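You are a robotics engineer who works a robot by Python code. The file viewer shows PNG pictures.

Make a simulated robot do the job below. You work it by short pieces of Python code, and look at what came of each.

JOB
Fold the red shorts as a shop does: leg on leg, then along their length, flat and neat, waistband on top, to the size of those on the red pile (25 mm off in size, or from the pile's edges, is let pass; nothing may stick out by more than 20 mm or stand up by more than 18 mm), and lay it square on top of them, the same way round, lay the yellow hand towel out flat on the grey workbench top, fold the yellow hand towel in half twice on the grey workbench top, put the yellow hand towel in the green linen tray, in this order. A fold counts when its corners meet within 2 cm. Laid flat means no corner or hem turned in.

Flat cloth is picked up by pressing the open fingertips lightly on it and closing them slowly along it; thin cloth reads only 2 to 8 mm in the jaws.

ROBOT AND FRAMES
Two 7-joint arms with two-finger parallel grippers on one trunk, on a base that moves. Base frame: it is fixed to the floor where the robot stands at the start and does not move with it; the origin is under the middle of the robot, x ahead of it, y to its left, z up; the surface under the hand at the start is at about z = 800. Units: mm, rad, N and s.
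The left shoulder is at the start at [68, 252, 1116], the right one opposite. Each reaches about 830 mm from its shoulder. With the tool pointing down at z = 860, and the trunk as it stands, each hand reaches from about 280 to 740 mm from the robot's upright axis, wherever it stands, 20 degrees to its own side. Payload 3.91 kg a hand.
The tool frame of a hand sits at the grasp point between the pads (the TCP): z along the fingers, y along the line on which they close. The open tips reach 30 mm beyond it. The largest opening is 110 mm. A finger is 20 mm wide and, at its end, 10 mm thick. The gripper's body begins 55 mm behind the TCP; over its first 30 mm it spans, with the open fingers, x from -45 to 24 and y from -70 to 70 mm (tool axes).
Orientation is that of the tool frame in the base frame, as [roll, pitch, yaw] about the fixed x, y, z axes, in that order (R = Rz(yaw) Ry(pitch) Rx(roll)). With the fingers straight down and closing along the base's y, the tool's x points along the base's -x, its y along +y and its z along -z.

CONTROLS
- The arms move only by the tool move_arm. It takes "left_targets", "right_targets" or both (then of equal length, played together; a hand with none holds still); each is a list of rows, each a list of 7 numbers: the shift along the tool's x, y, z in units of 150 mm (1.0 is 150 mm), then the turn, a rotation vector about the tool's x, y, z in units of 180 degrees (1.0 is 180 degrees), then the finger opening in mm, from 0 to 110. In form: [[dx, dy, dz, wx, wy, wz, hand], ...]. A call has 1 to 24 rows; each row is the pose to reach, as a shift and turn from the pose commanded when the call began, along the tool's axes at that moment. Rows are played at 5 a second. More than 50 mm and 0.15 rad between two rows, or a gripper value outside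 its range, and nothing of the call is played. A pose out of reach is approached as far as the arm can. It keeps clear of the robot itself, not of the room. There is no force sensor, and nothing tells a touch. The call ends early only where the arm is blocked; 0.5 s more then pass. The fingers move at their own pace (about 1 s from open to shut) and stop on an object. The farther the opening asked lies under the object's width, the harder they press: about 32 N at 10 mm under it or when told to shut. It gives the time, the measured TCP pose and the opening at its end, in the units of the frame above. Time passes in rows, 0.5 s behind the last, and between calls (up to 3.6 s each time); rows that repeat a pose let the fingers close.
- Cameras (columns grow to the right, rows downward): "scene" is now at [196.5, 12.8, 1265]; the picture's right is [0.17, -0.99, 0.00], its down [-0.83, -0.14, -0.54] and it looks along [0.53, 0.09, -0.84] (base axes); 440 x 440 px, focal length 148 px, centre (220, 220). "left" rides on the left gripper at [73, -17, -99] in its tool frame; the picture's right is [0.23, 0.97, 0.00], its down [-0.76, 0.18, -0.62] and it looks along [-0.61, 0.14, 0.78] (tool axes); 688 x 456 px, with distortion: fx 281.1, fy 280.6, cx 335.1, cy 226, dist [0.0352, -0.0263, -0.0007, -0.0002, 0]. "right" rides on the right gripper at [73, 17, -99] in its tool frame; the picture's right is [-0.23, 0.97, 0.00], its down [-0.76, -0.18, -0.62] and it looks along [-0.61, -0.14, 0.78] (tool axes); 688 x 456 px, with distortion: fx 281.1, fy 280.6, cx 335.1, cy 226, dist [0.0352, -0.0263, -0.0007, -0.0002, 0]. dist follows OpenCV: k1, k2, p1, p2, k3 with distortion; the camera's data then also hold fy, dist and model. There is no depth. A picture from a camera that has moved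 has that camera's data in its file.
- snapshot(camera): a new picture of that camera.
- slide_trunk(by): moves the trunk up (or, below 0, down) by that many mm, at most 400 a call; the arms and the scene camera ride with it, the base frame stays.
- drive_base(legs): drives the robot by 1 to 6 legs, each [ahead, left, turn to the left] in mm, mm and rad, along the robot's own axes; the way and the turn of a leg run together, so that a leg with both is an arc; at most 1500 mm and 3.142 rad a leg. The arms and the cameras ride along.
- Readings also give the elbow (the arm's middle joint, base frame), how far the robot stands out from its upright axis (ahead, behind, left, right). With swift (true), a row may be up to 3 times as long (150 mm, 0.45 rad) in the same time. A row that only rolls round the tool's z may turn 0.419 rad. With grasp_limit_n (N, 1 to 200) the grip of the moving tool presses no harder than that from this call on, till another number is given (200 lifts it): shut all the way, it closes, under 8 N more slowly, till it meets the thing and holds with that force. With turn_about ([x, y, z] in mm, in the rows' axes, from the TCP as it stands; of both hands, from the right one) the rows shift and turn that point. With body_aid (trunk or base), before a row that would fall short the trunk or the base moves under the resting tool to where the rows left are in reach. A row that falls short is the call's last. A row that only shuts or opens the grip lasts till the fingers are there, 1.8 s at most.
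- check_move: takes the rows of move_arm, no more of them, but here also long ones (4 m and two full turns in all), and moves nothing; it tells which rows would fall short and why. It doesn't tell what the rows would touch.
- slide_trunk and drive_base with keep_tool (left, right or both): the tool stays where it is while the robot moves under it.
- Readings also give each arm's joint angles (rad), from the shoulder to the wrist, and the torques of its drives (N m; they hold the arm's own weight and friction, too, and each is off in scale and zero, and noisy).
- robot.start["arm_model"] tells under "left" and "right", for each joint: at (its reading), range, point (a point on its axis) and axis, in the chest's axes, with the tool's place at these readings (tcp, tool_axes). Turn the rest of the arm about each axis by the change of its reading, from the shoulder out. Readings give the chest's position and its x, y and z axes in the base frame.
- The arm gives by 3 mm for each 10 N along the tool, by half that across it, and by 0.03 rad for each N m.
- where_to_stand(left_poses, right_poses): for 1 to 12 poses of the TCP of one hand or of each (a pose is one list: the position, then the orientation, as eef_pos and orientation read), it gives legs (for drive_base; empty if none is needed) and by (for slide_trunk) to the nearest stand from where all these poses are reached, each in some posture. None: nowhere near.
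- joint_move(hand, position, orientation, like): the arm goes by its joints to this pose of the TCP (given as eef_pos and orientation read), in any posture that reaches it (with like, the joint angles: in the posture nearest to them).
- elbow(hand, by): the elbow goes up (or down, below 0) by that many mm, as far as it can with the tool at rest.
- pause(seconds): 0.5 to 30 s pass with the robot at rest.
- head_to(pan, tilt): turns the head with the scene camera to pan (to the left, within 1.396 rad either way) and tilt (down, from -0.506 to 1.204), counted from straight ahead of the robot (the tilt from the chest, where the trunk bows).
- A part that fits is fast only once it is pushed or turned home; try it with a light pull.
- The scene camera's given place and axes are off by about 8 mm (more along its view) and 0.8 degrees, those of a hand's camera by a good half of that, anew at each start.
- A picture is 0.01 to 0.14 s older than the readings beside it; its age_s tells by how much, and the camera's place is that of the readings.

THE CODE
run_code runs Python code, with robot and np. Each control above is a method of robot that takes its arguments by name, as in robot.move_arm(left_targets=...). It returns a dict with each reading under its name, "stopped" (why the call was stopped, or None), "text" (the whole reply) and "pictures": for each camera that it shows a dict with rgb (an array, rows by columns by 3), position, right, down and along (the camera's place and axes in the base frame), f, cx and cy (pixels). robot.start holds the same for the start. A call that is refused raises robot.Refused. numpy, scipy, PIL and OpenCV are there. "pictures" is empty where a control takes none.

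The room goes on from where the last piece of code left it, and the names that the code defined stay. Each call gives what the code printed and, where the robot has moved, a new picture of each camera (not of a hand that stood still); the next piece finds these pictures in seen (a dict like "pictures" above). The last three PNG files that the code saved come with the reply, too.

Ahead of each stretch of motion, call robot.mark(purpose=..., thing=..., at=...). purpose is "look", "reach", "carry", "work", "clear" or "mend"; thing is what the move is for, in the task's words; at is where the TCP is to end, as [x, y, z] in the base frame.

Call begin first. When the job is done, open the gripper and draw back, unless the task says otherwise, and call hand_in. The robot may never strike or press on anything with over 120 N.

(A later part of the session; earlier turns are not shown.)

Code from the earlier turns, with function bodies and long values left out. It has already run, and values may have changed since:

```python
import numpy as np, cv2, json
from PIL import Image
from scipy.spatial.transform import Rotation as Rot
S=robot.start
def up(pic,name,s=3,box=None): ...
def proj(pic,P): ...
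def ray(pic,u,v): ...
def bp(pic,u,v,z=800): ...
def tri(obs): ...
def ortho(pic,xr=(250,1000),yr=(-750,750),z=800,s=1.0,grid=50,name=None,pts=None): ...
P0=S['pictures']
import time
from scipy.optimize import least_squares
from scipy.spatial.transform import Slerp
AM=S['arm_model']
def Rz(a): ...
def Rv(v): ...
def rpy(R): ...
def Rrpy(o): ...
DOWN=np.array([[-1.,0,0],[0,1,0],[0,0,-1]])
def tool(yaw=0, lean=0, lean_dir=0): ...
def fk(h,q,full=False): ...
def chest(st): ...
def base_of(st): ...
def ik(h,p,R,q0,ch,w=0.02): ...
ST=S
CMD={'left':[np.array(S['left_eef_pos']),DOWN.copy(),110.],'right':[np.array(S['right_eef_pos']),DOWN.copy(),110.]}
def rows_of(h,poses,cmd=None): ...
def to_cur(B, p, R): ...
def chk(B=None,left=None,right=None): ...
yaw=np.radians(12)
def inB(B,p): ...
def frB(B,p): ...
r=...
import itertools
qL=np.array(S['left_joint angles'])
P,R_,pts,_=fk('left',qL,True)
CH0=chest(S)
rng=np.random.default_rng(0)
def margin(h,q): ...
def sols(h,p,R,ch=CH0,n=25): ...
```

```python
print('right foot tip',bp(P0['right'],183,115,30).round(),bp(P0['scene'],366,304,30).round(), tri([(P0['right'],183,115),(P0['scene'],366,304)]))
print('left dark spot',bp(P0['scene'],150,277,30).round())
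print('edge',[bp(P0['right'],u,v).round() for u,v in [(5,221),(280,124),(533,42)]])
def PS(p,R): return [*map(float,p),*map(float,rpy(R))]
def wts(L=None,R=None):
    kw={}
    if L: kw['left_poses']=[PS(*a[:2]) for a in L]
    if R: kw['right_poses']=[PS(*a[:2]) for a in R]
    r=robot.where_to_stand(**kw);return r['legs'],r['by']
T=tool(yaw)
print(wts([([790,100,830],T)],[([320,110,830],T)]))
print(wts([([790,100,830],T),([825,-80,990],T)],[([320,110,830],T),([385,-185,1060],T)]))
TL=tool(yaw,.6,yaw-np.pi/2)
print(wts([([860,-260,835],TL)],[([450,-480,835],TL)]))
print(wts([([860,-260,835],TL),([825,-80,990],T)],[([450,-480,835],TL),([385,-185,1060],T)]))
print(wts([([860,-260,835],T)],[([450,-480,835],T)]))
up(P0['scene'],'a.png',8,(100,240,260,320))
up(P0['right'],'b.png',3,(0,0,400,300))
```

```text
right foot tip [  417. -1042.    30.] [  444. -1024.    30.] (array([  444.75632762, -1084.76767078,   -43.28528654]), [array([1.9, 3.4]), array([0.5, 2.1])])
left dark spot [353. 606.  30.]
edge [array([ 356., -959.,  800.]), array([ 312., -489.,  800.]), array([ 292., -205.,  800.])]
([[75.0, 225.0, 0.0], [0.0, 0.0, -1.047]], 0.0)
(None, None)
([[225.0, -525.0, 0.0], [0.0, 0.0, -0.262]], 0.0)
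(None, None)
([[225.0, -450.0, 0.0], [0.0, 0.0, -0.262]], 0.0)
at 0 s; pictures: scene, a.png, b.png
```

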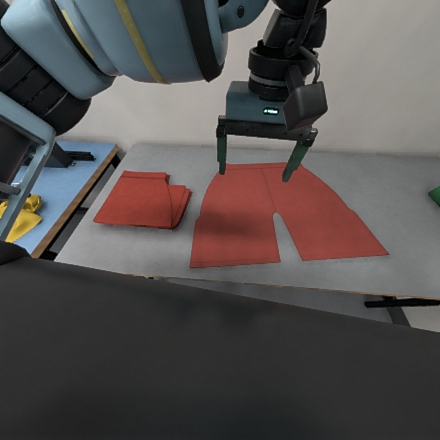

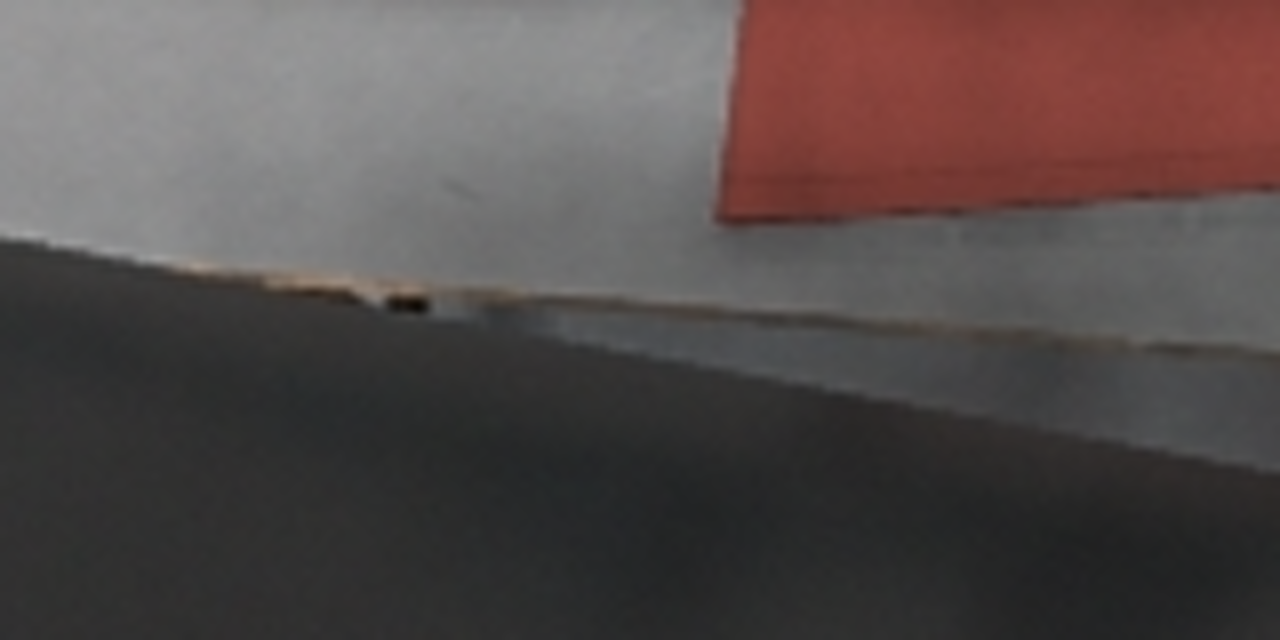

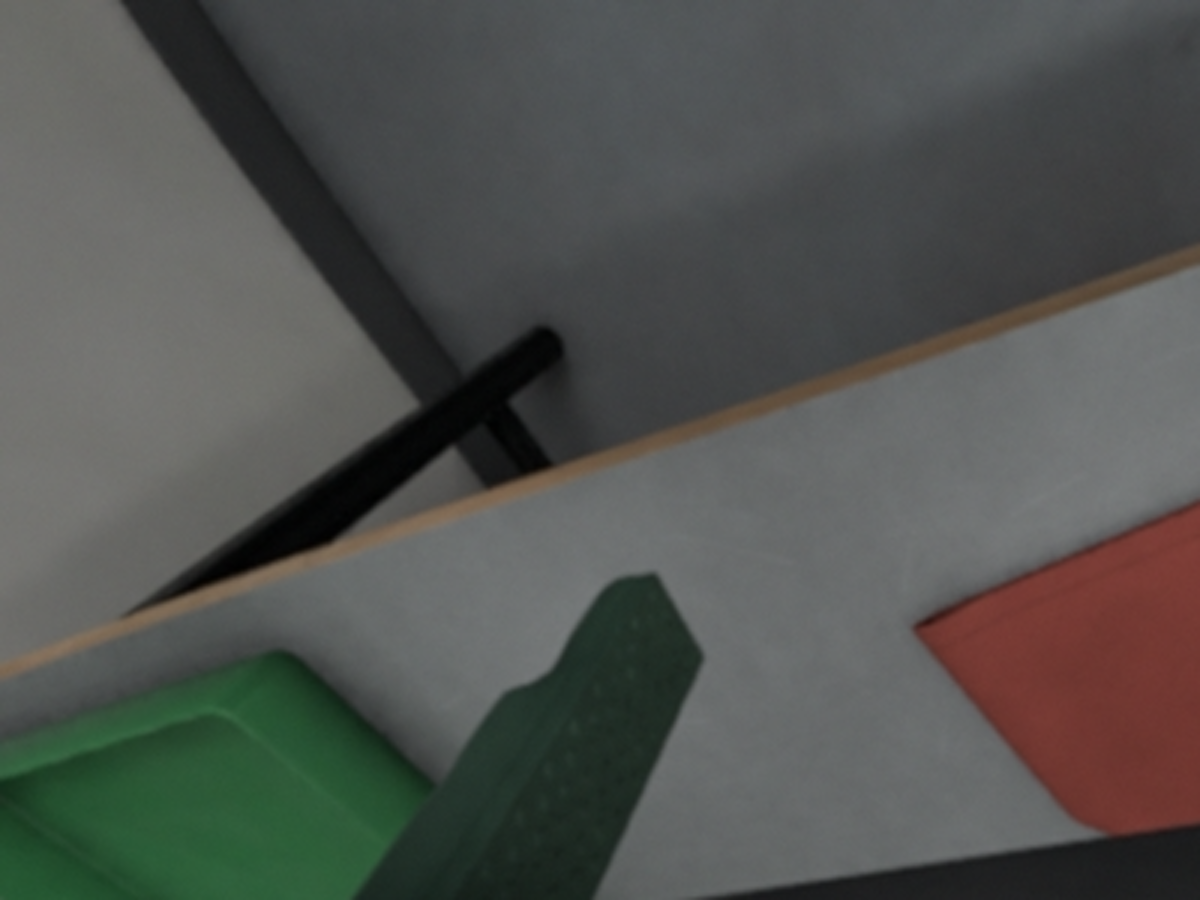

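```python
def stand_test(B,rad=560):
    L=[];R=[]
    for a in (-0.3,0.6,1.5):
        for s,l in((1,L),(-1,R)):
            p=[68+rad*np.cos(a),s*(252+rad*np.sin(a)),900]
            l.append((frB(B,p),tool(B[2])))
    return wts(L,R)
t=time.time()
for rad in (560,590,620):
    print(rad,stand_test((-75,0,-np.pi/4),rad),time.time()-t)
```

```text
560 ([[0.0, -75.0, 0.0], [0.0, 0.0, -0.524]], 0.0) 0.38895606994628906
590 (None, None) 0.786564826965332
620 (None, None) 1.1736242771148682
at 0 s; pictures: scene
```

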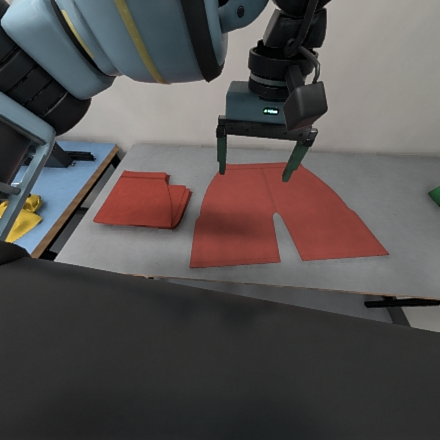

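```python
def stand_test(B,rad=560,angs=(0.0,0.7,1.5,2.2)):
    L=[];R=[]
    for a in angs:
        for s,l in((1,L),(-1,R)):
            p=[68+rad*np.cos(a),s*(252+rad*np.sin(a)),900]
            l.append((frB(B,p),tool(B[2])))
    return wts(L,R)
d=np.radians
for B in [(-75,0,d(-45)),(75,225,d(-60)),(150,225,d(-60)),(150,0,d(-45)),(150,-150,d(-45)),(225,-150,d(-45)),(225,-150,d(-30)),(225,-300,d(-45)),(300,-300,0),(225,-150,d(15)),(150,375,0),(75,375,0),(0,375,0)]:
    print(np.round(B,2),stand_test(B,570))
```

```text
[-75.     0.    -0.79] (None, None)
[ 75.   225.    -1.05] ([[75.0, 225.0, 0.0], [0.0, 0.0, -1.047]], 0.0)
[150.   225.    -1.05] (None, None)
[150.     0.    -0.79] (None, None)
[ 150.   -150.     -0.79] (None, None)
[ 225.   -150.     -0.79] (None, None)
[ 225.   -150.     -0.52] (None, None)
[ 225.   -300.     -0.79] (None, None)
[ 300 -300    0] (None, None)
[ 225.   -150.      0.26] ([[225.0, -150.0, 0.0], [0.0, 0.0, 0.262]], 0.0)
[150 375   0] (None, None)
[ 75 375   0] (None, None)
[  0 375   0] (None, None)
at 0 s; pictures: scene
```

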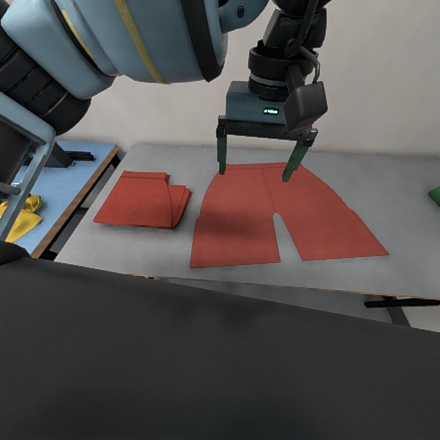

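```python
t=time.time()
for hd in (-60,-30,0):
    print('heading',hd)
    for x in (300,225,150,75,0,-75):
        s=''
        for y in (450,375,300,225,150,75,0,-75,-150,-225,-300,-375):
            l,b=stand_test((x,y,d(hd)),570)
            if l is None: s+='  . '
            else:
                xy=[0,0];
                for g in l: xy=[xy[0]+g[0],xy[1]+g[1]]
                s+=('  O ' if b==0 else '  o ') if abs(xy[0]-x)+abs(xy[1]-y)<1 else '  ? '
        print('%4d'%x,s)
print(time.time()-t)
```

```text
heading -60
 300   .   .   .   .   .   .   .   .   .   .   .   . 
 225   .   .   .   .   .   .   .   .   .   .   .   . 
 150   .   .   .   .   .   .   .   .   .   .   .   . 
  75   .   .   .   O   O   O   O   O   O   O   O   O 
   0   .   .   O   O   O   O   O   O   O   O   O   O 
 -75   O   O   O   O   O   O   O   O   O   O   O   O 
heading -30
 300   .   .   .   .   .   .   .   .   .   .   .   . 
 225   .   .   .   .   .   .   .   .   .   .   .   . 
 150   .   .   .   .   .   O   O   O   O   O   O   O 
  75   .   .   .   O   O   O   O   O   O   O   O   O 
   0   .   .   O   O   O   O   O   O   O   O   O   O 
 -75   O   O   O   O   O   O   O   O   O   O   O   O 
heading 0
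 300   .   .   .   .   .   .   .   .   .   .   .   . 
 225   .   .   .   .   O   O   O   O   O   O   O   O 
 150   .   .   .   .   O   O   O   O   O   O   O   O 
  75   .   .   .   O   O   O   O   O   O   O   O   O 
   0   .   .   O   O   O   O   O   O   O   O   O   O 
 -75   O   O   O   O   O   O   O   O   O   O   O   O 
86.65495944023132
at 0 s; pictures: scene
```

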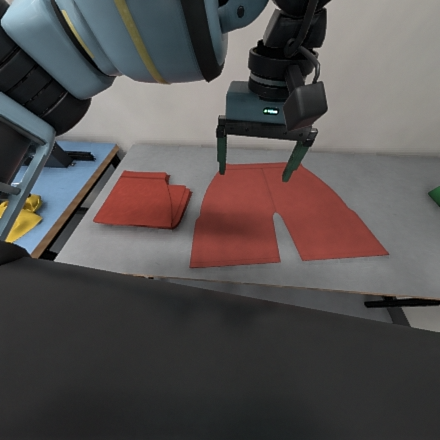

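```python
PICS=[('start',k,v) for k,v in P0.items()]
def upd(r,tag=None):
    global ST
    ST=r
    for k,v in r.get('pictures',{}).items(): PICS.append((tag,k,v))
    return r
def show(r=None):
    r=r or ST
    print('stopped:',r['stopped'],'t',r['clock'])
    for h in('left','right'):
        p=np.array(r[h+'_eef_pos']);e=Rot.from_matrix(Rrpy(r[h+'_orientation'])@CMD[h][1].T).as_rotvec()
        print(h,p,'err',(p-CMD[h][0]).round(1),e.round(3),'gap',r[h+'_finger_gap'],'q',np.round(r[h+'_joint angles'],2),'el',r[h+'_elbow'])
    print('base',BASE.round(3),r['robot x, y, heading'],'chest',r['chest position'])
BASE=np.zeros(3)
def base_of(st):
    c,C=chest(st);h=np.arctan2(-C[0,1],C[1,1])
    off=CHX
    return np.array([c[0]-off[0]*np.cos(h)+off[1]*np.sin(h),c[1]-off[0]*np.sin(h)-off[1]*np.cos(h),h])
CHX=np.array([51.2,-0.3])
def twist(B0,B1):
    th=(B1[2]-B0[2]);dl=Rz(-B0[2])@np.array([B1[0]-B0[0],B1[1]-B0[1],0.])
    k=1 if abs(th)<1e-6 else (th/2)/np.sin(th/2)
    v=k*Rz(-th/2)@dl
    return [float(v[0]),float(v[1]),float(th)]
def drive(*Bs,keep=None):
    global BASE
    b0=base_of(ST);legs=[];b=b0
    for B in Bs: legs.append(twist(b,B));b=B
    kw={'keep_tool':keep} if keep else {}
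    r=upd(robot.drive_base(legs=legs,**kw),'drive')
    b1=base_of(r);BASE=b1
    for h in('left','right'):
        if keep in(h,'both'): continue
        CMD[h][0]=frB(b1,inB(b0,CMD[h][0]));CMD[h][1]=Rz(b1[2]-b0[2])@CMD[h][1]
    show(r);return r
def sync(h):
    CMD[h][0]=np.array(ST[h+'_eef_pos']);CMD[h][1]=Rrpy(ST[h+'_orientation'])
B1=(65,225,-0.95)
robot.mark(purpose='reach',thing='red shorts',at=[790,100,830])
r=drive(B1)
print(r['text'])
```

```text
stopped: None t 2.9
left [ 302.9 -138.2 1091.6] err [-0.   0.7 -0.6] [-0.    -0.001  0.002] gap 110.0 q [ 2.32  0.18 -1.35  1.65 -1.3   1.81 -1.62] el [518.5, 67.0, 1204.9]
right [-109.5 -250.3 1049.1] err [ 1.5  1.2 -1. ] [ 0.    -0.     0.001] gap 110.1 q [-0.13  1.46  1.17  2.36  1.91 -2.01  0.78] el [-373.9, -171.7, 1098.6]
base [ 64.107 221.963  -0.958] [61.9, 220.2, -0.957] chest [93.3, 179.9, 1124.3]
clock: 2.9
left_eef_pos: [302.9, -138.2, 1091.6]
left_orientation: [3.141, 0.001, 2.185]
left_finger_gap: 110.0
left_joint angles: [2.316, 0.182, -1.353, 1.646, -1.302, 1.806, -1.618]
left_joint torques: [15.38, 1.18, 8.39, -3.17, 0.09, 0.08, 0.04]
left_elbow: [518.5, 67.0, 1204.9]
right_eef_pos: [-109.5, -250.3, 1049.1]
right_orientation: [3.141, 0.0, 2.184]
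right_finger_gap: 110.1
right_joint angles: [-0.129, 1.456, 1.173, 2.363, 1.909, -2.011, 0.777]
right_joint torques: [6.02, 11.01, 5.08, -1.06, -0.04, 0.02, -0.18]
right_elbow: [-373.9, -171.7, 1098.6]
trunk travel left (down, up): [-380.0, 134.0]
robot x, y, heading: [61.9, 220.2, -0.957]
stands out: [484.0, 298.0, 344.0, 656.0]
chest position: [93.3, 179.9, 1124.3]
chest axes: [[0.5051, -0.7182, -0.4786], [0.8182, 0.575, 0.0007], [0.2747, -0.3919, 0.8781]]
head pan, tilt: [0.171, 0.998]
at 3 s; pictures: scene, right, left
```

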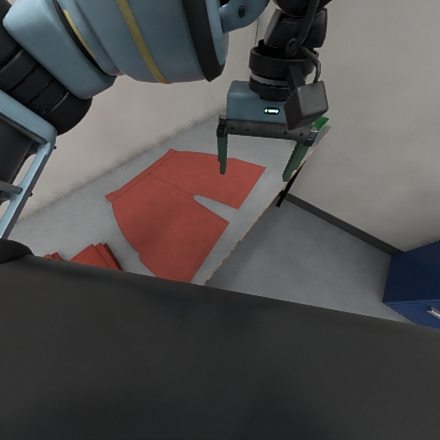

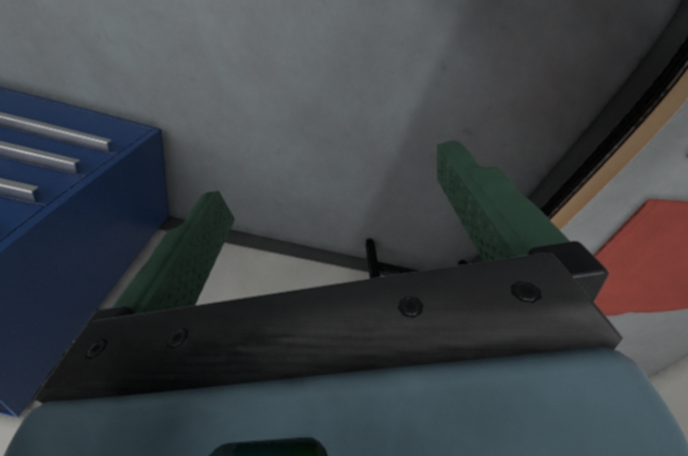

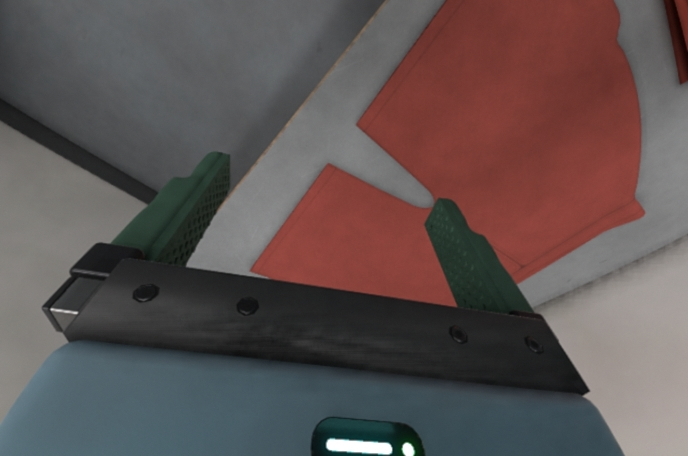

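```python
from scipy.spatial import cKDTree
from scipy import ndimage as ndi
CAL={k:np.zeros(6) for k in('scene','left','right')}
def cal(pic,cam,c=None):
    c=CAL[cam] if c is None else c
    A=np.stack([pic['right'],pic['down'],pic['along']],1)
    U,_,Vt=np.linalg.svd(A);A=U@Vt
    A2=A@Rv(c[3:]);q=dict(pic)
    q['position']=pic['position']+A@c[:3];q['right'],q['down'],q['along']=A2.T
    return q
def undist(pic,uv):
    uv=np.asarray(uv,float).reshape(-1,2)
    if 'dist' in pic:
        K=np.array([[pic['f'],0,pic['cx']],[0,pic['fy'],pic['cy']],[0,0,1]])
        return cv2.undistortPointsIter(uv[:,None],K,np.array(pic['dist']),None,None,(3,50,1e-8))[:,0]
    return (uv-[pic['cx'],pic['cy']])/pic['f']
def bpn(pic,xy,z):
    d=pic['along']+xy[:,:1]*pic['right']+xy[:,1:]*pic['down']
    return pic['position']+((z-pic['position'][2])/d[:,2])[:,None]*d
def edgepts(pic,col='red'):
    im=cv2.GaussianBlur(pic['rgb'].astype(np.float32),(0,0),0.7);r,g,b=im[...,0],im[...,1],im[...,2]
    f=(r-(g+b)/2) if col=='red' else ((r+g)/2-b)
    m=((f/(r+1)>0.28)&((g<0.62*r) if col=='red' else (g>0.6*r))&(r>45)).astype(np.uint8)
    cs,_=cv2.findContours(m,cv2.RETR_LIST,cv2.CHAIN_APPROX_NONE)
    fs=cv2.GaussianBlur(f,(0,0),1.2);gy,gx=np.gradient(fs);out=[]
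    sm=lambda a,p:ndi.map_coordinates(a,[p[:,1],p[:,0]],order=1,mode='nearest')
    for c in cs:
        if len(c)<40: continue
        p=c[:,0].astype(float);n=-np.stack([sm(gx,p),sm(gy,p)],1);n/=np.linalg.norm(n,axis=1)[:,None]+1e-9
        o=p+4*n;ro,go,bo=sm(r,o),sm(g,o),sm(b,o)
        ok=(abs(ro-go)<0.1*go)&(abs(bo-go)<0.1*go)&(go>62)&(p[:,0]>5)&(p[:,1]>5)&(p[:,0]<r.shape[1]-6)&(p[:,1]<r.shape[0]-6)
        ts=np.arange(-3,3.01,.25);F=np.stack([sm(f,p+t*n) for t in ts],1)
        F=np.clip((F-F[:,-1:])/(F[:,:1]-F[:,-1:]+1e-6),0,1)
        t0=-3+F.sum(1)*.25-.125
        out.append((p+t0[:,None]*n)[ok])
    return np.concatenate(out) if out else np.zeros((0,2))
print([(i,t,k) for i,(t,k,v) in enumerate(PICS)], seen.keys())
V=[(k,v) for t,k,v in PICS]
def fitcal(V,region,z0=803,fixz=False,verbose=True,extra=None):
    E=[]
    for k,v in V:
        xy=undist(v,edgepts(v));P=bpn(cal(v,k),xy,z0);E.append(xy[region(P)])
    cams=['scene','left','right'];x=np.r_[np.concatenate([CAL[k] for k in cams]),z0]
    sig=np.r_[[5,5,7,.009,.009,.009],[3,3,4,.005,.005,.005]*2]
    def pts(x): return [bpn(cal(v,k,x[6*cams.index(k):][:6]),e,x[18])[:,:2] for (k,v),e in zip(V,E)]
    for it,th in enumerate([20,14,8,5,4,4]):
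        Ps=pts(x);pairs=[]
        for j in range(len(V)):
            if len(Ps[j])<10: continue
            tr=cKDTree(Ps[j]);_,nb=tr.query(Ps[j],7);Q=Ps[j][nb];Q=Q-Q.mean(1,keepdims=True)
            N=np.linalg.svd(Q)[2][:,1]
            for i in range(len(V)):
                if i==j or len(Ps[i])<10: continue
                ii=np.arange(0,len(Ps[i]),2);dd,jj=tr.query(Ps[i][ii]);dv=Ps[i][ii]-Ps[j][jj]
                tang=np.abs(dv[:,0]*N[jj,1]-dv[:,1]*N[jj,0]);ok=(dd<th)&(tang<3)
                pairs.append((i,j,ii[ok],jj[ok],N[jj[ok]]))
        def f(x):
            Ps=pts(x)
            res=[((Ps[i][a]-Ps[j][b])*n).sum(1)/6 for i,j,a,b,n in pairs]
            ex=extra(x) if extra else []
            return np.r_[np.concatenate(res),x[:18]/sig,(x[18]-z0)/(.3 if fixz else 8),ex]
        r=least_squares(f,x,x_scale=np.r_[sig,5]);x=r.x
    if verbose: print('rms',np.sqrt(np.mean((r.fun[:-19]*6)**2)),'z',x[18].round(1),{k:x[6*i:6*i+6].round(4).tolist() for i,k in enumerate(cams)})
    for i,k in enumerate(cams): CAL[k]=x[6*i:6*i+6]
    return pts(x),x[18]
reg=lambda P:(P[:,1]<175)&(P[:,1]>-560)&(P[:,0]>270)&(P[:,0]<950)
Ps,zc=fitcal(V,reg)
def plotpts(Ps,name,xr=(250,950),yr=(-560,200),s=1.6,extra=None):
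    im=np.full((int((xr[1]-xr[0])*s),int((yr[1]-yr[0])*s),3),255,np.uint8)
    for x in range(int(np.ceil(xr[0]/50)*50),xr[1],50): cv2.line(im,(0,int((xr[1]-x)*s)),(5000,int((xr[1]-x)*s)),(220,220,220));cv2.putText(im,str(x),(2,int((xr[1]-x)*s)),0,.4,(0,0,0))
    for y in range(int(np.ceil(yr[0]/50)*50),yr[1],50): cv2.line(im,(int((yr[1]-y)*s),0),(int((yr[1]-y)*s),5000),(220,220,220));cv2.putText(im,str(y),(int((yr[1]-y)*s)-12,12),0,.4,(0,0,0))
    cols=[(255,0,0),(0,160,0),(0,0,255),(255,140,0),(0,190,190),(200,0,200),(0,0,0),(120,120,0)]
    for i,P in enumerate(Ps):
        for p in P: cv2.circle(im,(int(round((yr[1]-p[1])*s)),int(round((xr[1]-p[0])*s))),1,cols[i%8],-1)
    Image.fromarray(im).save(name)
plotpts(Ps,'a.png')
```

```text
[(0, 'start', 'scene'), (1, 'start', 'right'), (2, 'start', 'left')] dict_keys(['scene', 'right', 'left'])
rms 0.9055433804117407 z 796.9 {'scene': [-0.5012, 4.5951, 1.4673, -0.0096, 0.0036, 0.0009], 'left': [-0.7077, -0.0661, -3.2336, 0.0031, 0.0002, 0.0001], 'right': [1.4769, 1.9105, 1.3456, -0.0055, -0.0054, -0.0026]}
at 3 s; pictures: a.png
```

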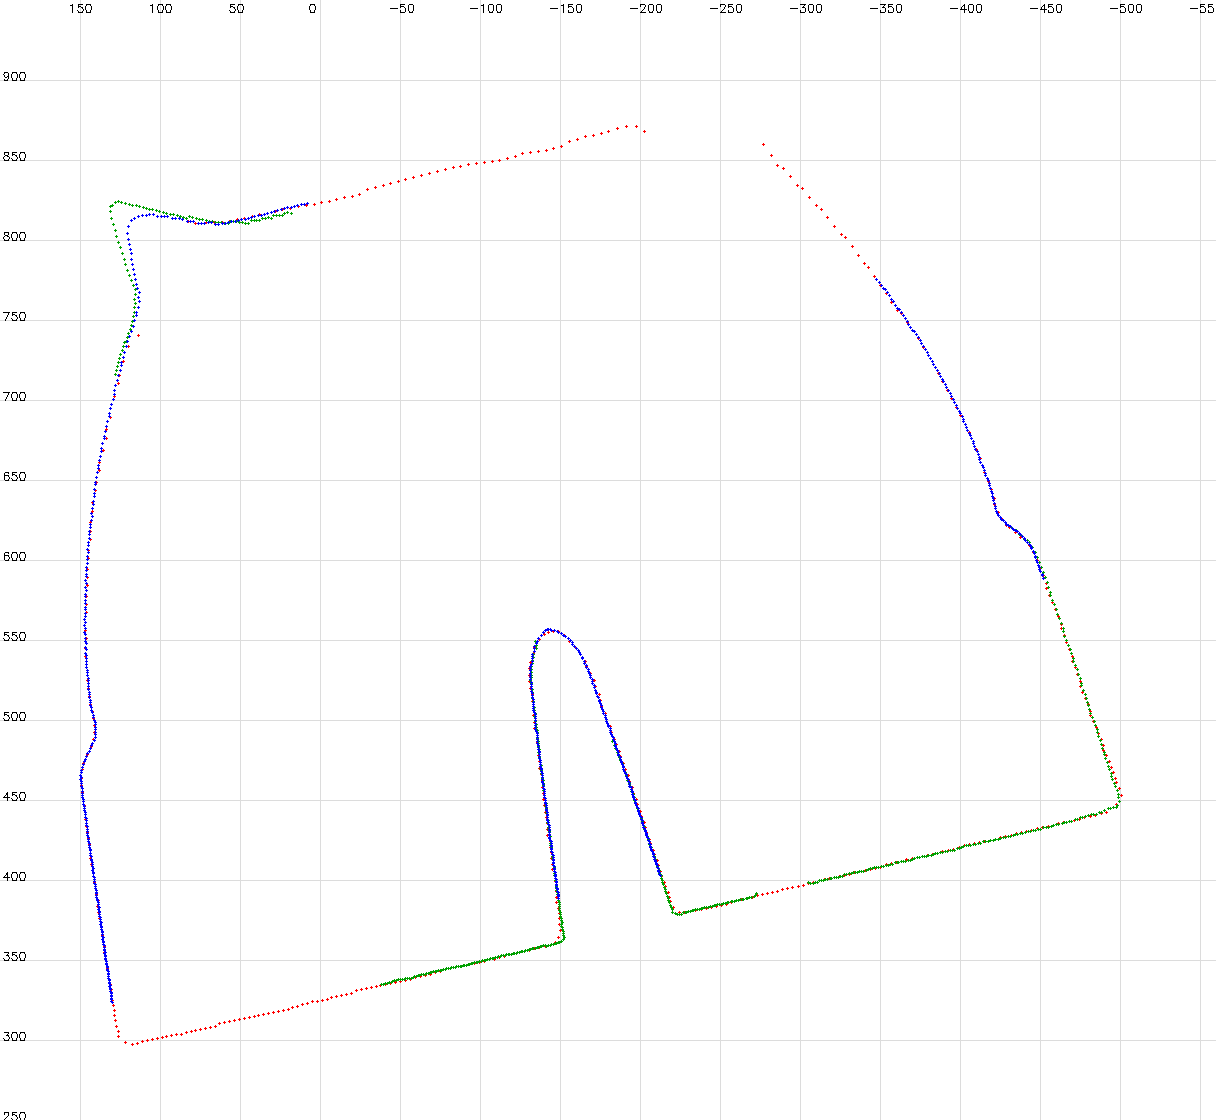

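```python
def keep(tag):
    for k,v in seen.items(): PICS.append((tag,k,v))
keep('B1')
V=[(k,v) for t,k,v in PICS]
for k in CAL: CAL[k]=np.zeros(6)
reg=lambda P:(P[:,1]<175)&(P[:,1]>-560)&(P[:,0]>270)&(P[:,0]<950)&~((P[:,0]>750)&(P[:,1]>40))&~((P[:,0]>840)&(P[:,1]<-200))
Ps,zc=fitcal(V,reg)
Pall=[bpn(cal(v,k),undist(v,edgepts(v)),zc)[:,:2] for k,v in V]
plotpts(Pall,'a.png')
up(seen['left'],'b.png',6,(540,130,688,290))
up(seen['scene'],'c.png',6,(80,130,290,300))
```

```text
rms 0.7577832493478428 z 802.5 {'scene': [0.6368, 6.1664, 2.0602, -0.0107, 0.0045, 0.0021], 'left': [-0.1887, -2.9714, -5.2352, 0.005, -0.0023, 0.0026], 'right': [0.9454, 2.4038, 0.7948, 0.0007, 0.0035, -0.0011]}
at 3 s; pictures: a.png, b.png, c.png
```

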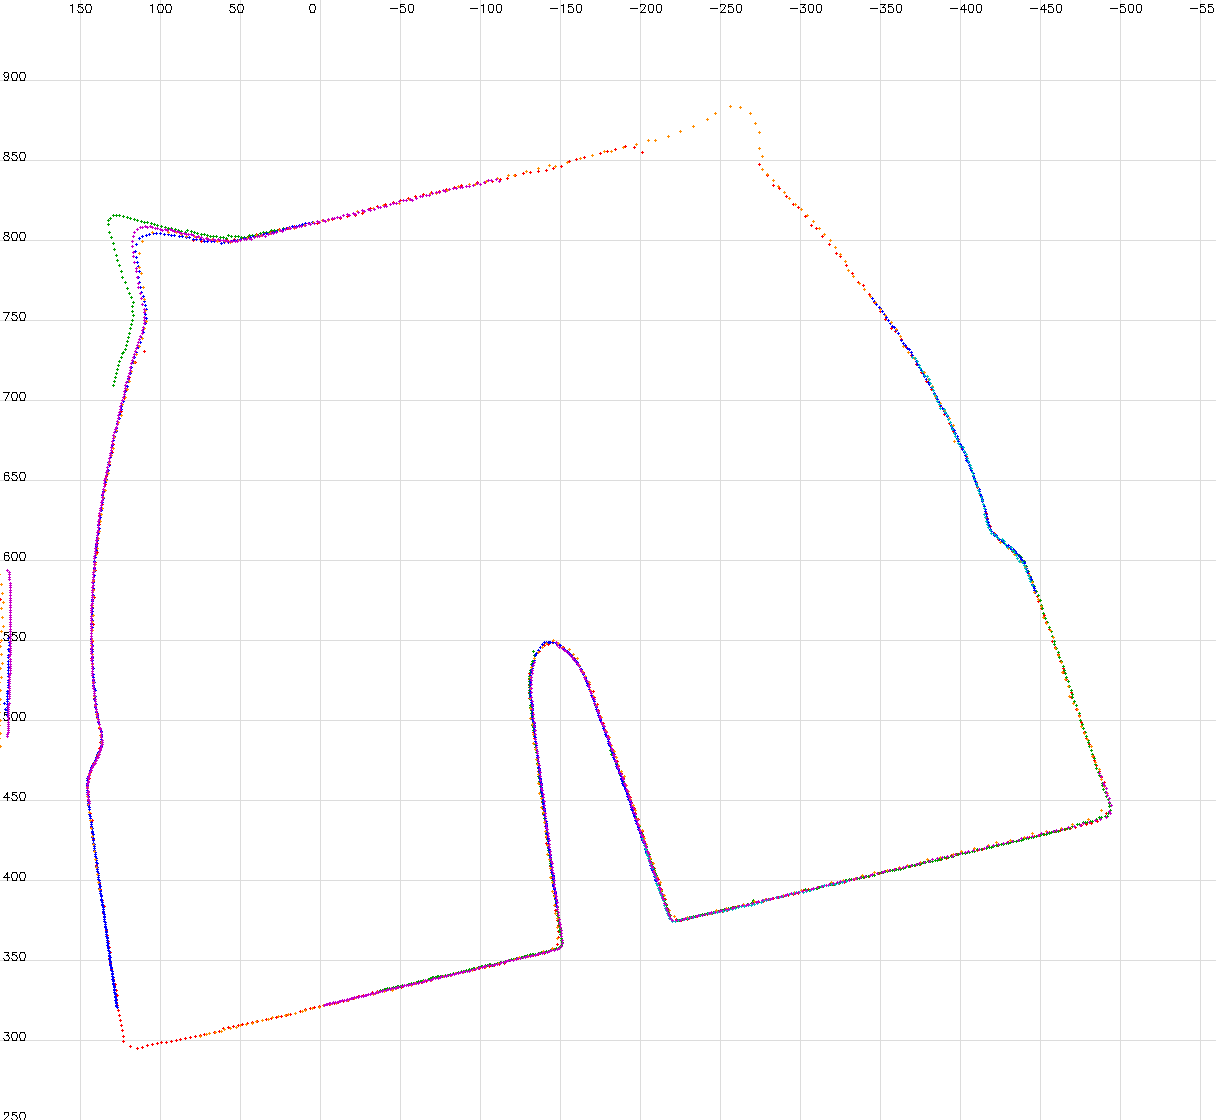

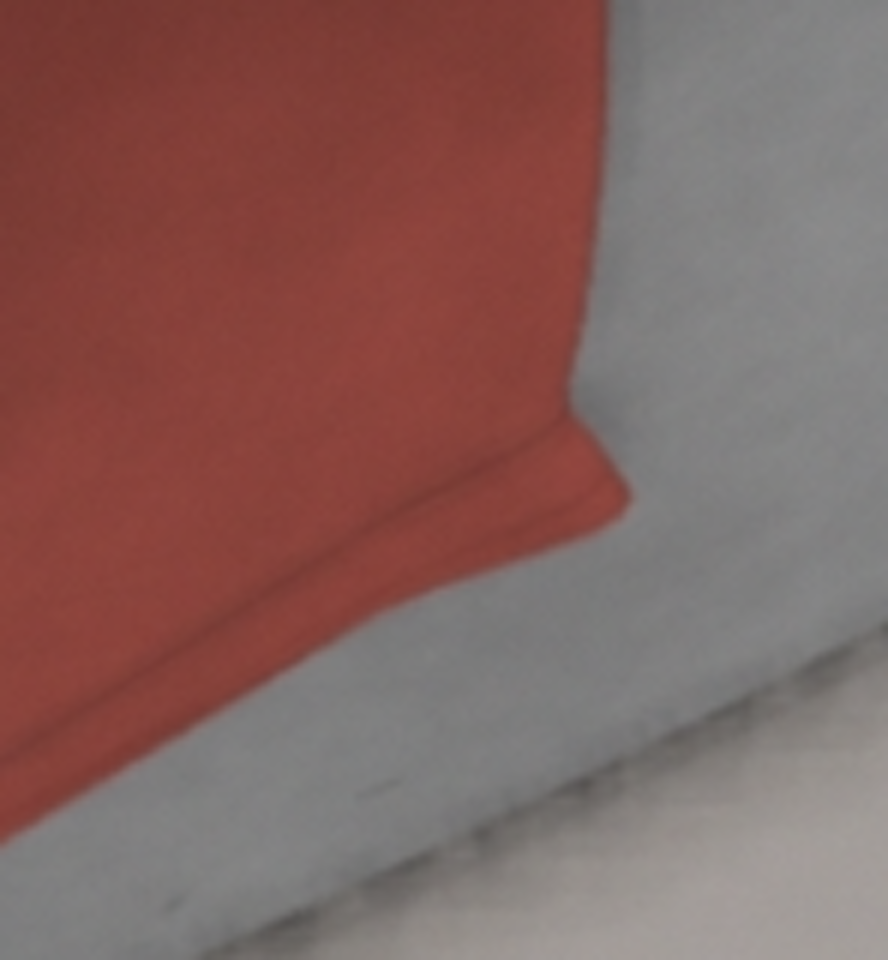

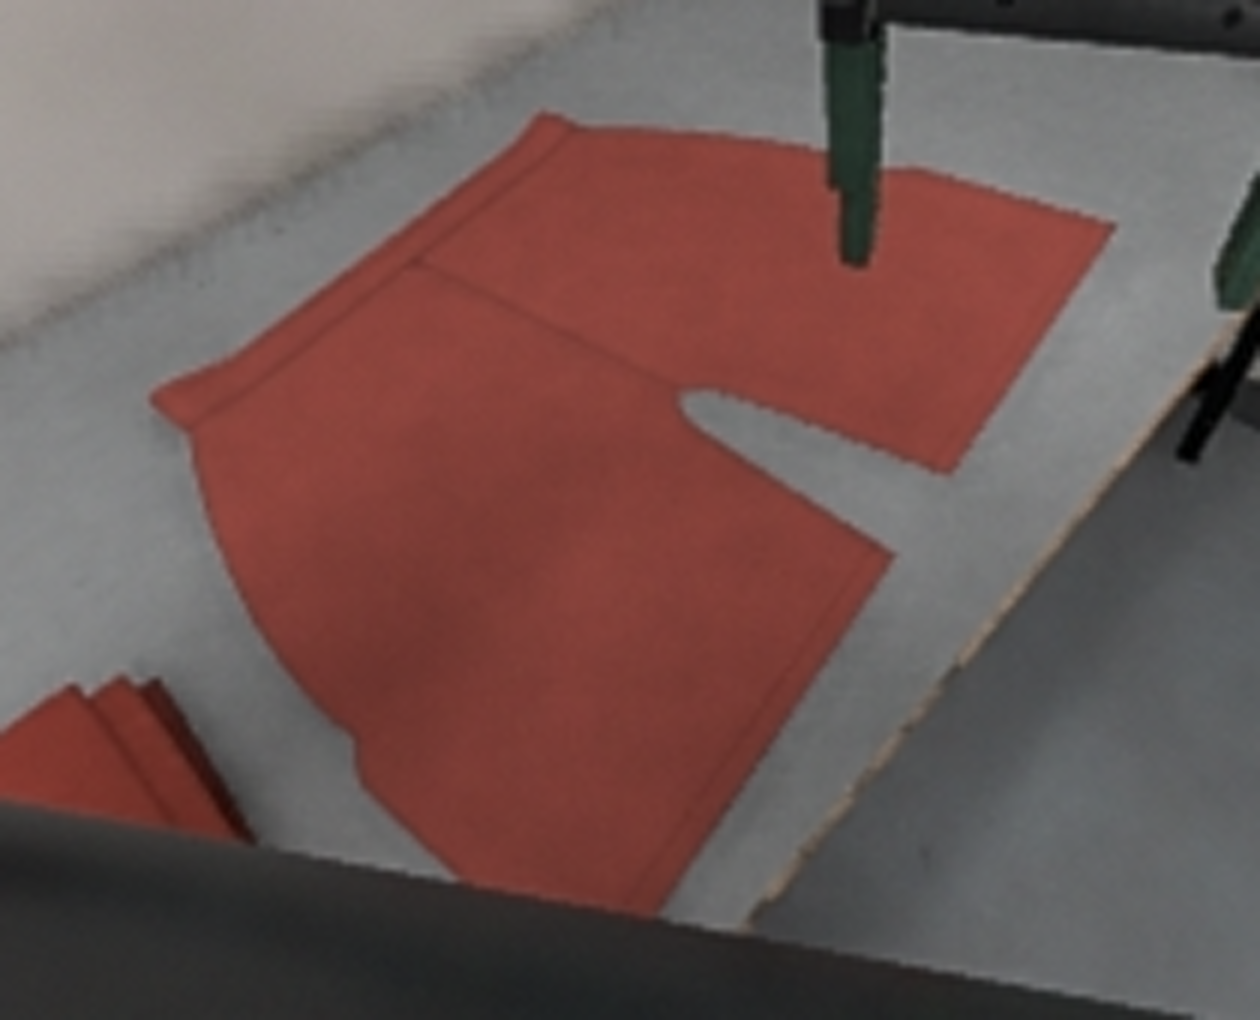

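```python
from scipy.interpolate import CubicSpline, PchipInterpolator
from scipy.spatial.transform import RotationSpline
def ease(n,a=0.2,b=0.25):
    t=np.linspace(0,1,400);v=np.minimum(1,np.minimum((t+.02)/a,(1.02-t)/b));s=np.cumsum(v);s=(s-s[0])/(s[-1]-s[0])
    return np.interp(np.arange(1,n+1)/n,t,s)
def curve(start,wps):
    W=[start]+list(wps);P=np.array([w[0] for w in W],float);Rs=Rot.from_matrix([w[1] for w in W]);G=np.array([w[2] for w in W],float)
    dd=np.maximum(np.maximum(np.linalg.norm(np.diff(P,axis=0),axis=1),(Rs[1:]*Rs[:-1].inv()).magnitude()*333),1e-3)
    s=np.r_[0,np.cumsum(dd)]/dd.sum()
    fp=PchipInterpolator(s,P);fr=Slerp(s,Rs)
    return lambda u:(fp(min(u,1)),fr(min(u,1)).as_matrix(),float(np.interp(u,s,G)))
def stepok(start,ps,v,w):
    W=[start]+ps
    return all(np.linalg.norm(np.array(a[0])-b[0])<=v and Rot.from_matrix(a[1].T@b[1]).magnitude()<=w for a,b in zip(W,W[1:]))
def plan(left=None,right=None,v=48,w=0.145,n=None,starts=None,a=.2,b=.25):
    starts=starts or CMD
    cs={h:curve(starts[h],x) for h,x in(('left',left),('right',right)) if x}
    for m in range(n or 1,200):
        out={h:[c(u) for u in ease(m,a,b)] for h,c in cs.items()}
        if all(stepok(starts[h],out[h],v,w) for h in out): return out
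def cat(*pl):
    out={}
    for p in pl:
        for h in p: out.setdefault(h,[]).extend(p[h])
    return out
def ends(pl): return {h:(list(pl[h][-1]) if h in pl else CMD[h]) for h in CMD}
def check(pl,B=None):
    q={}
    for h,ps in pl.items():
        idx=np.unique(np.round(np.linspace(0,len(ps)-1,min(24,len(ps)))).astype(int));q[h]=[ps[i] for i in idx]
    print('rows',len(next(iter(pl.values()))),'|',chk(B,**q)['text'])
def play(pl,tag=None,quiet=False,**kw):
    n=len(next(iter(pl.values())));k=int(np.ceil(n/24));cuts=np.round(np.linspace(0,n,k+1)).astype(int)
    for a,b in zip(cuts,cuts[1:]):
        r=upd(robot.move_arm(**{h+'_targets':rows_of(h,ps[a:b]) for h,ps in pl.items()},**kw),tag)
        for h,ps in pl.items(): CMD[h]=[np.array(ps[b-1][0],float),ps[b-1][1].copy(),ps[b-1][2]]
        bad=r['stopped'] or any(np.linalg.norm(np.array(r[h+'_eef_pos'])-CMD[h][0])>15 for h in pl)
        if bad: print('!!',r['text']);break
    if not quiet: show(r)
    return r
def jmove(h,p,R,like):
    r=upd(robot.joint_move(hand=h,position=[float(a) for a in p],orientation=[float(a) for a in rpy(R)],like=[float(a) for a in like]))
    CMD[h][0]=np.array(p,float);CMD[h][1]=R.copy();show(r);return r
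def simq(h,ps,q0=None,B=None):
    q=np.array(ST[h+'_joint angles']) if q0 is None else np.array(q0);ch=chest(ST);out=[]
    for p,R,g in ps:
        if B is not None: p,R=to_cur(B,p,R)
        q,e=ik(h,p,R,q,ch);out.append((q,e))
    return out
TH=np.radians(13.35);U=np.array([np.cos(TH),np.sin(TH),0]);Vv=np.array([-np.sin(TH),np.cos(TH),0]);O=np.array([366,-186.5,0])
def sh(a,b,z): return O+a*U+b*Vv+[0,0,z]
def insh(p): d=np.asarray(p)[...,:2]-O[:2];return np.stack([d@U[:2],d@Vv[:2]],-1)
Q=insh(np.concatenate([Pall[2],Pall[5],Pall[0]]))
for a in (20,40,100,170,200,220,300,400,430,445,460):
    m=abs(Q[:,0]-a)<3;print(a,Q[m&(Q[:,1]>150)&(Q[:,1]<325),1].mean().round(1),Q[m&(Q[:,1]<-150),1].mean().round(1))
T=tool(TH)
pL=sh(450,162,875);pR=sh(32,289,875)
print(pL,pR,inB(BASE,pL),inB(BASE,pR))
pl=plan(left=[(pL+[-150,-40,110],tool(-.1),60),(pL,T,44)]);check(pl)
print(simq('left',pl['left'])[-1])
for m,q,el in sols('right',pR,T,chest(ST))[:6]: print(round(m,2),q.round(2),el.round())
```

```text
20 315.5 -316.9
40 314.4 -314.4
100 308.9 -308.5
170 300.6 -299.4
200 285.6 -284.1
220 284.4 -282.9
300 283.5 -265.4
400 222.6 -222.0
430 205.6 -205.1
code14:56: RuntimeWarning: Mean of empty slice.
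  m=abs(Q[:,0]-a)<3;print(a,Q[m&(Q[:,1]>150)&(Q[:,1]<325),1].mean().round(1),Q[m&(Q[:,1]<-150),1].mean().round(1))
numpy/_core/_methods.py:144: RuntimeWarning: invalid value encountered in scalar divide
  ret = ret.dtype.type(ret / rcount)
445 198.9 nan
460 197.7 nan
[766.43436255  75.02690357 875.        ] [330.40550338 102.07933365 875.        ] [524.0414016  490.13780986 875.        ] [251.20090976 148.94715053 875.        ]
rows 15 | every row is in reach
(array([ 1.93885782,  1.17888352, -1.54127723,  1.46423035, -1.61019215,
        1.47428144, -1.66387378]), np.float64(1.1454572947746856e-05))
0.13 [ 1.82 -0.27 -1.58  1.81  1.35 -1.69  0.88] [ 168. -159. 1036.]
0.13 [ 1.77 -0.27 -1.55  1.81  1.31 -1.73  0.87] [ 166. -156. 1024.]
0.13 [ 1.84 -0.27 -1.59  1.81  1.36 -1.67  0.88] [ 169. -160. 1042.]
0.13 [ 1.84 -0.27 -1.59  1.81  1.37 -1.66  0.88] [ 169. -160. 1043.]
0.13 [ 1.72 -0.27 -1.53  1.81  1.27 -1.78  0.85] [ 164. -152. 1010.]
0.12 [ 1.65 -0.28 -1.48  1.81  1.21 -1.85  0.83] [ 160. -144.  990.]
at 3 s; pictures: scene
```

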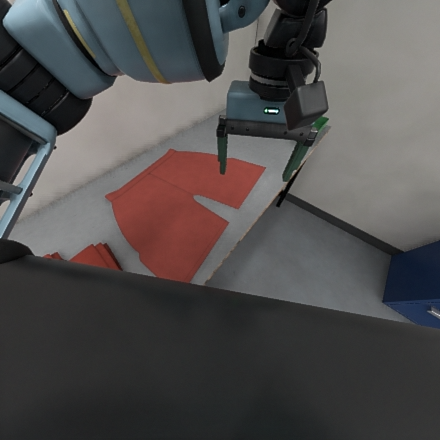

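```python
pL=sh(448,166,875);pR=sh(32,289,875)
print(chk(right=[(pR-[0,0,45],T,44)])['text'])
pl=plan(left=[(pL+[-150,-40,110],tool(-.1),60),(pL,T,44)])
robot.mark(purpose='reach',thing='red shorts',at=list(map(float,pL)))
play(pl)
robot.mark(purpose='reach',thing='red shorts',at=list(map(float,pR)))
try:
    jmove('right',pR,T,[1.85,-0.27,-1.6,1.81,1.37,-1.66,0.88])
except robot.Refused as e: print('refused',e)
```

```text
right hand would fall short: row 1 (row 1: joint 4 at its end (1 is at the shoulder); short by 536.0 mm and 1.047 rad; another posture of the arm reaches the last pose; with body_aid the robot looks for a place from which the rows are in reach)
stopped: None t 6.6
left [766.9  79.5 873.7] err [ 3.3  1.  -1.3] [ 0.001 -0.002  0.001] gap 44.2 q [ 2.01  1.19 -1.65  1.48 -1.58  1.44 -1.66] el [641.8, 359.1, 1104.2]
right [-109.5 -250.3 1049.5] err [ 1.5  1.2 -0.6] [0.002 0.001 0.001] gap 110.1 q [-0.13  1.46  1.17  2.36  1.91 -2.01  0.78] el [-373.9, -171.7, 1098.6]
base [ 64.107 221.963  -0.958] [62.1, 220.5, -0.957] chest [94.7, 181.1, 1124.9]
stopped: None t 12.3
left [766.9  79.4 873.7] err [ 3.3  0.9 -1.3] [ 0.001 -0.002  0.001] gap 44.2 q [ 2.01  1.19 -1.65  1.48 -1.58  1.44 -1.66] el [641.8, 359.1, 1104.2]
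right [330.7 101.4 873.8] err [ 0.3 -0.7 -1.2] [ 0.004  0.001 -0.002] gap 110.1 q [ 1.81 -0.27 -1.58  1.81  1.35 -1.68  0.88] el [166.4, -162.0, 1034.9]
base [ 64.107 221.963  -0.958] [62.1, 220.5, -0.957] chest [94.6, 181.2, 1125.3]
at 12 s; pictures: scene, right, left
```

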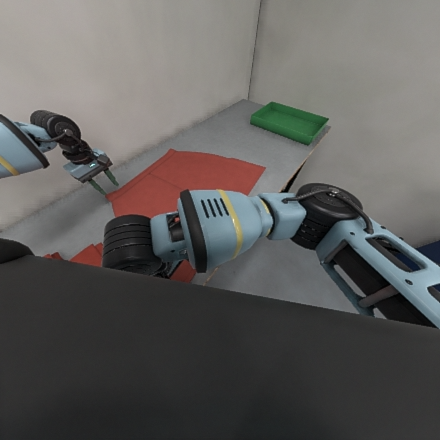

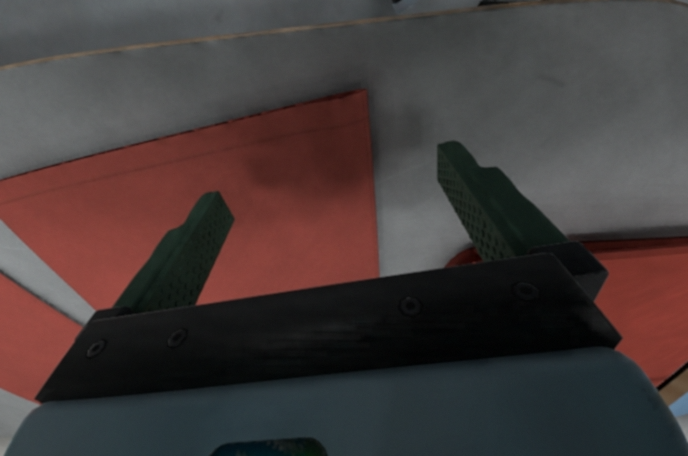

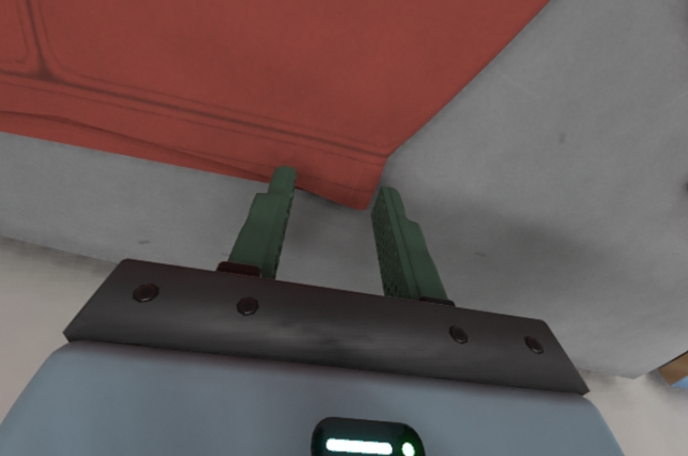

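```python
keep('hover1')
def C(k): return cal(seen[k],k)
def tips(p,R,g):
    out=[]
    for s in(1,-1):
        out.append(np.array([p+R@np.array([x,s*(g/2+y),30]) for x,y in((-10,0),(10,0),(10,10),(-10,10))]))
    return out
def draw(pic,polys,name,s=2,box=None,col=(255,255,0)):
    im=cv2.resize(pic['rgb'],None,fx=s,fy=s,interpolation=cv2.INTER_CUBIC)
    for P in polys:
        uv=(proj(pic,np.array(P))+.5)*s-.5
        cv2.polylines(im,[np.round(uv).astype(np.int32)],len(P)>2,col,1,cv2.LINE_AA)
    if box: im=im[box[1]*s:box[3]*s,box[0]*s:box[2]*s]
    Image.fromarray(im).save(name)
def meas(h): return np.array(ST[h+'_eef_pos']),Rrpy(ST[h+'_orientation']),ST[h+'_finger_gap']
draw(C('left'),tips(*meas('left'))+tips(sh(448,166,833),T,44),'a.png',4,(200,60,480,300))
draw(C('right'),tips(*meas('right'))+tips(sh(32,289,833),T,44),'b.png',4,(180,40,520,280))
V=[(k,v) for t,k,v in PICS]
Ps,zc=fitcal(V,reg)
print(tri([(C('left'),367,208),(cal(PICS[2][2],'left'),357,286),(cal(PICS[5][2],'left'),645,214),(cal(PICS[1][2],'right'),661,299)]))
print(insh(bp(C('right'),367,89,zc)),insh(bp(C('left'),387,156,zc+3)))
```

```text
rms 0.771798128896929 z 803.0 {'scene': [0.5307, 6.2936, 1.2482, -0.0103, 0.0062, 0.005], 'left': [-0.3172, -4.5156, -6.3786, 0.0018, -0.0049, 0.0052], 'right': [0.4894, 1.5343, -0.9881, 0.0009, 0.0012, 0.0019]}
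(array([780.74105696, 108.31770959, 821.65515732]), [array([-0.9,  1.5]), array([-1. , -0.1]), array([1.1, 0. ]), array([ 0.6, -1. ])])
[  1.18098538 317.14277622] [439.04288513 196.57140057]
at 12 s; pictures: a.png, b.png
```

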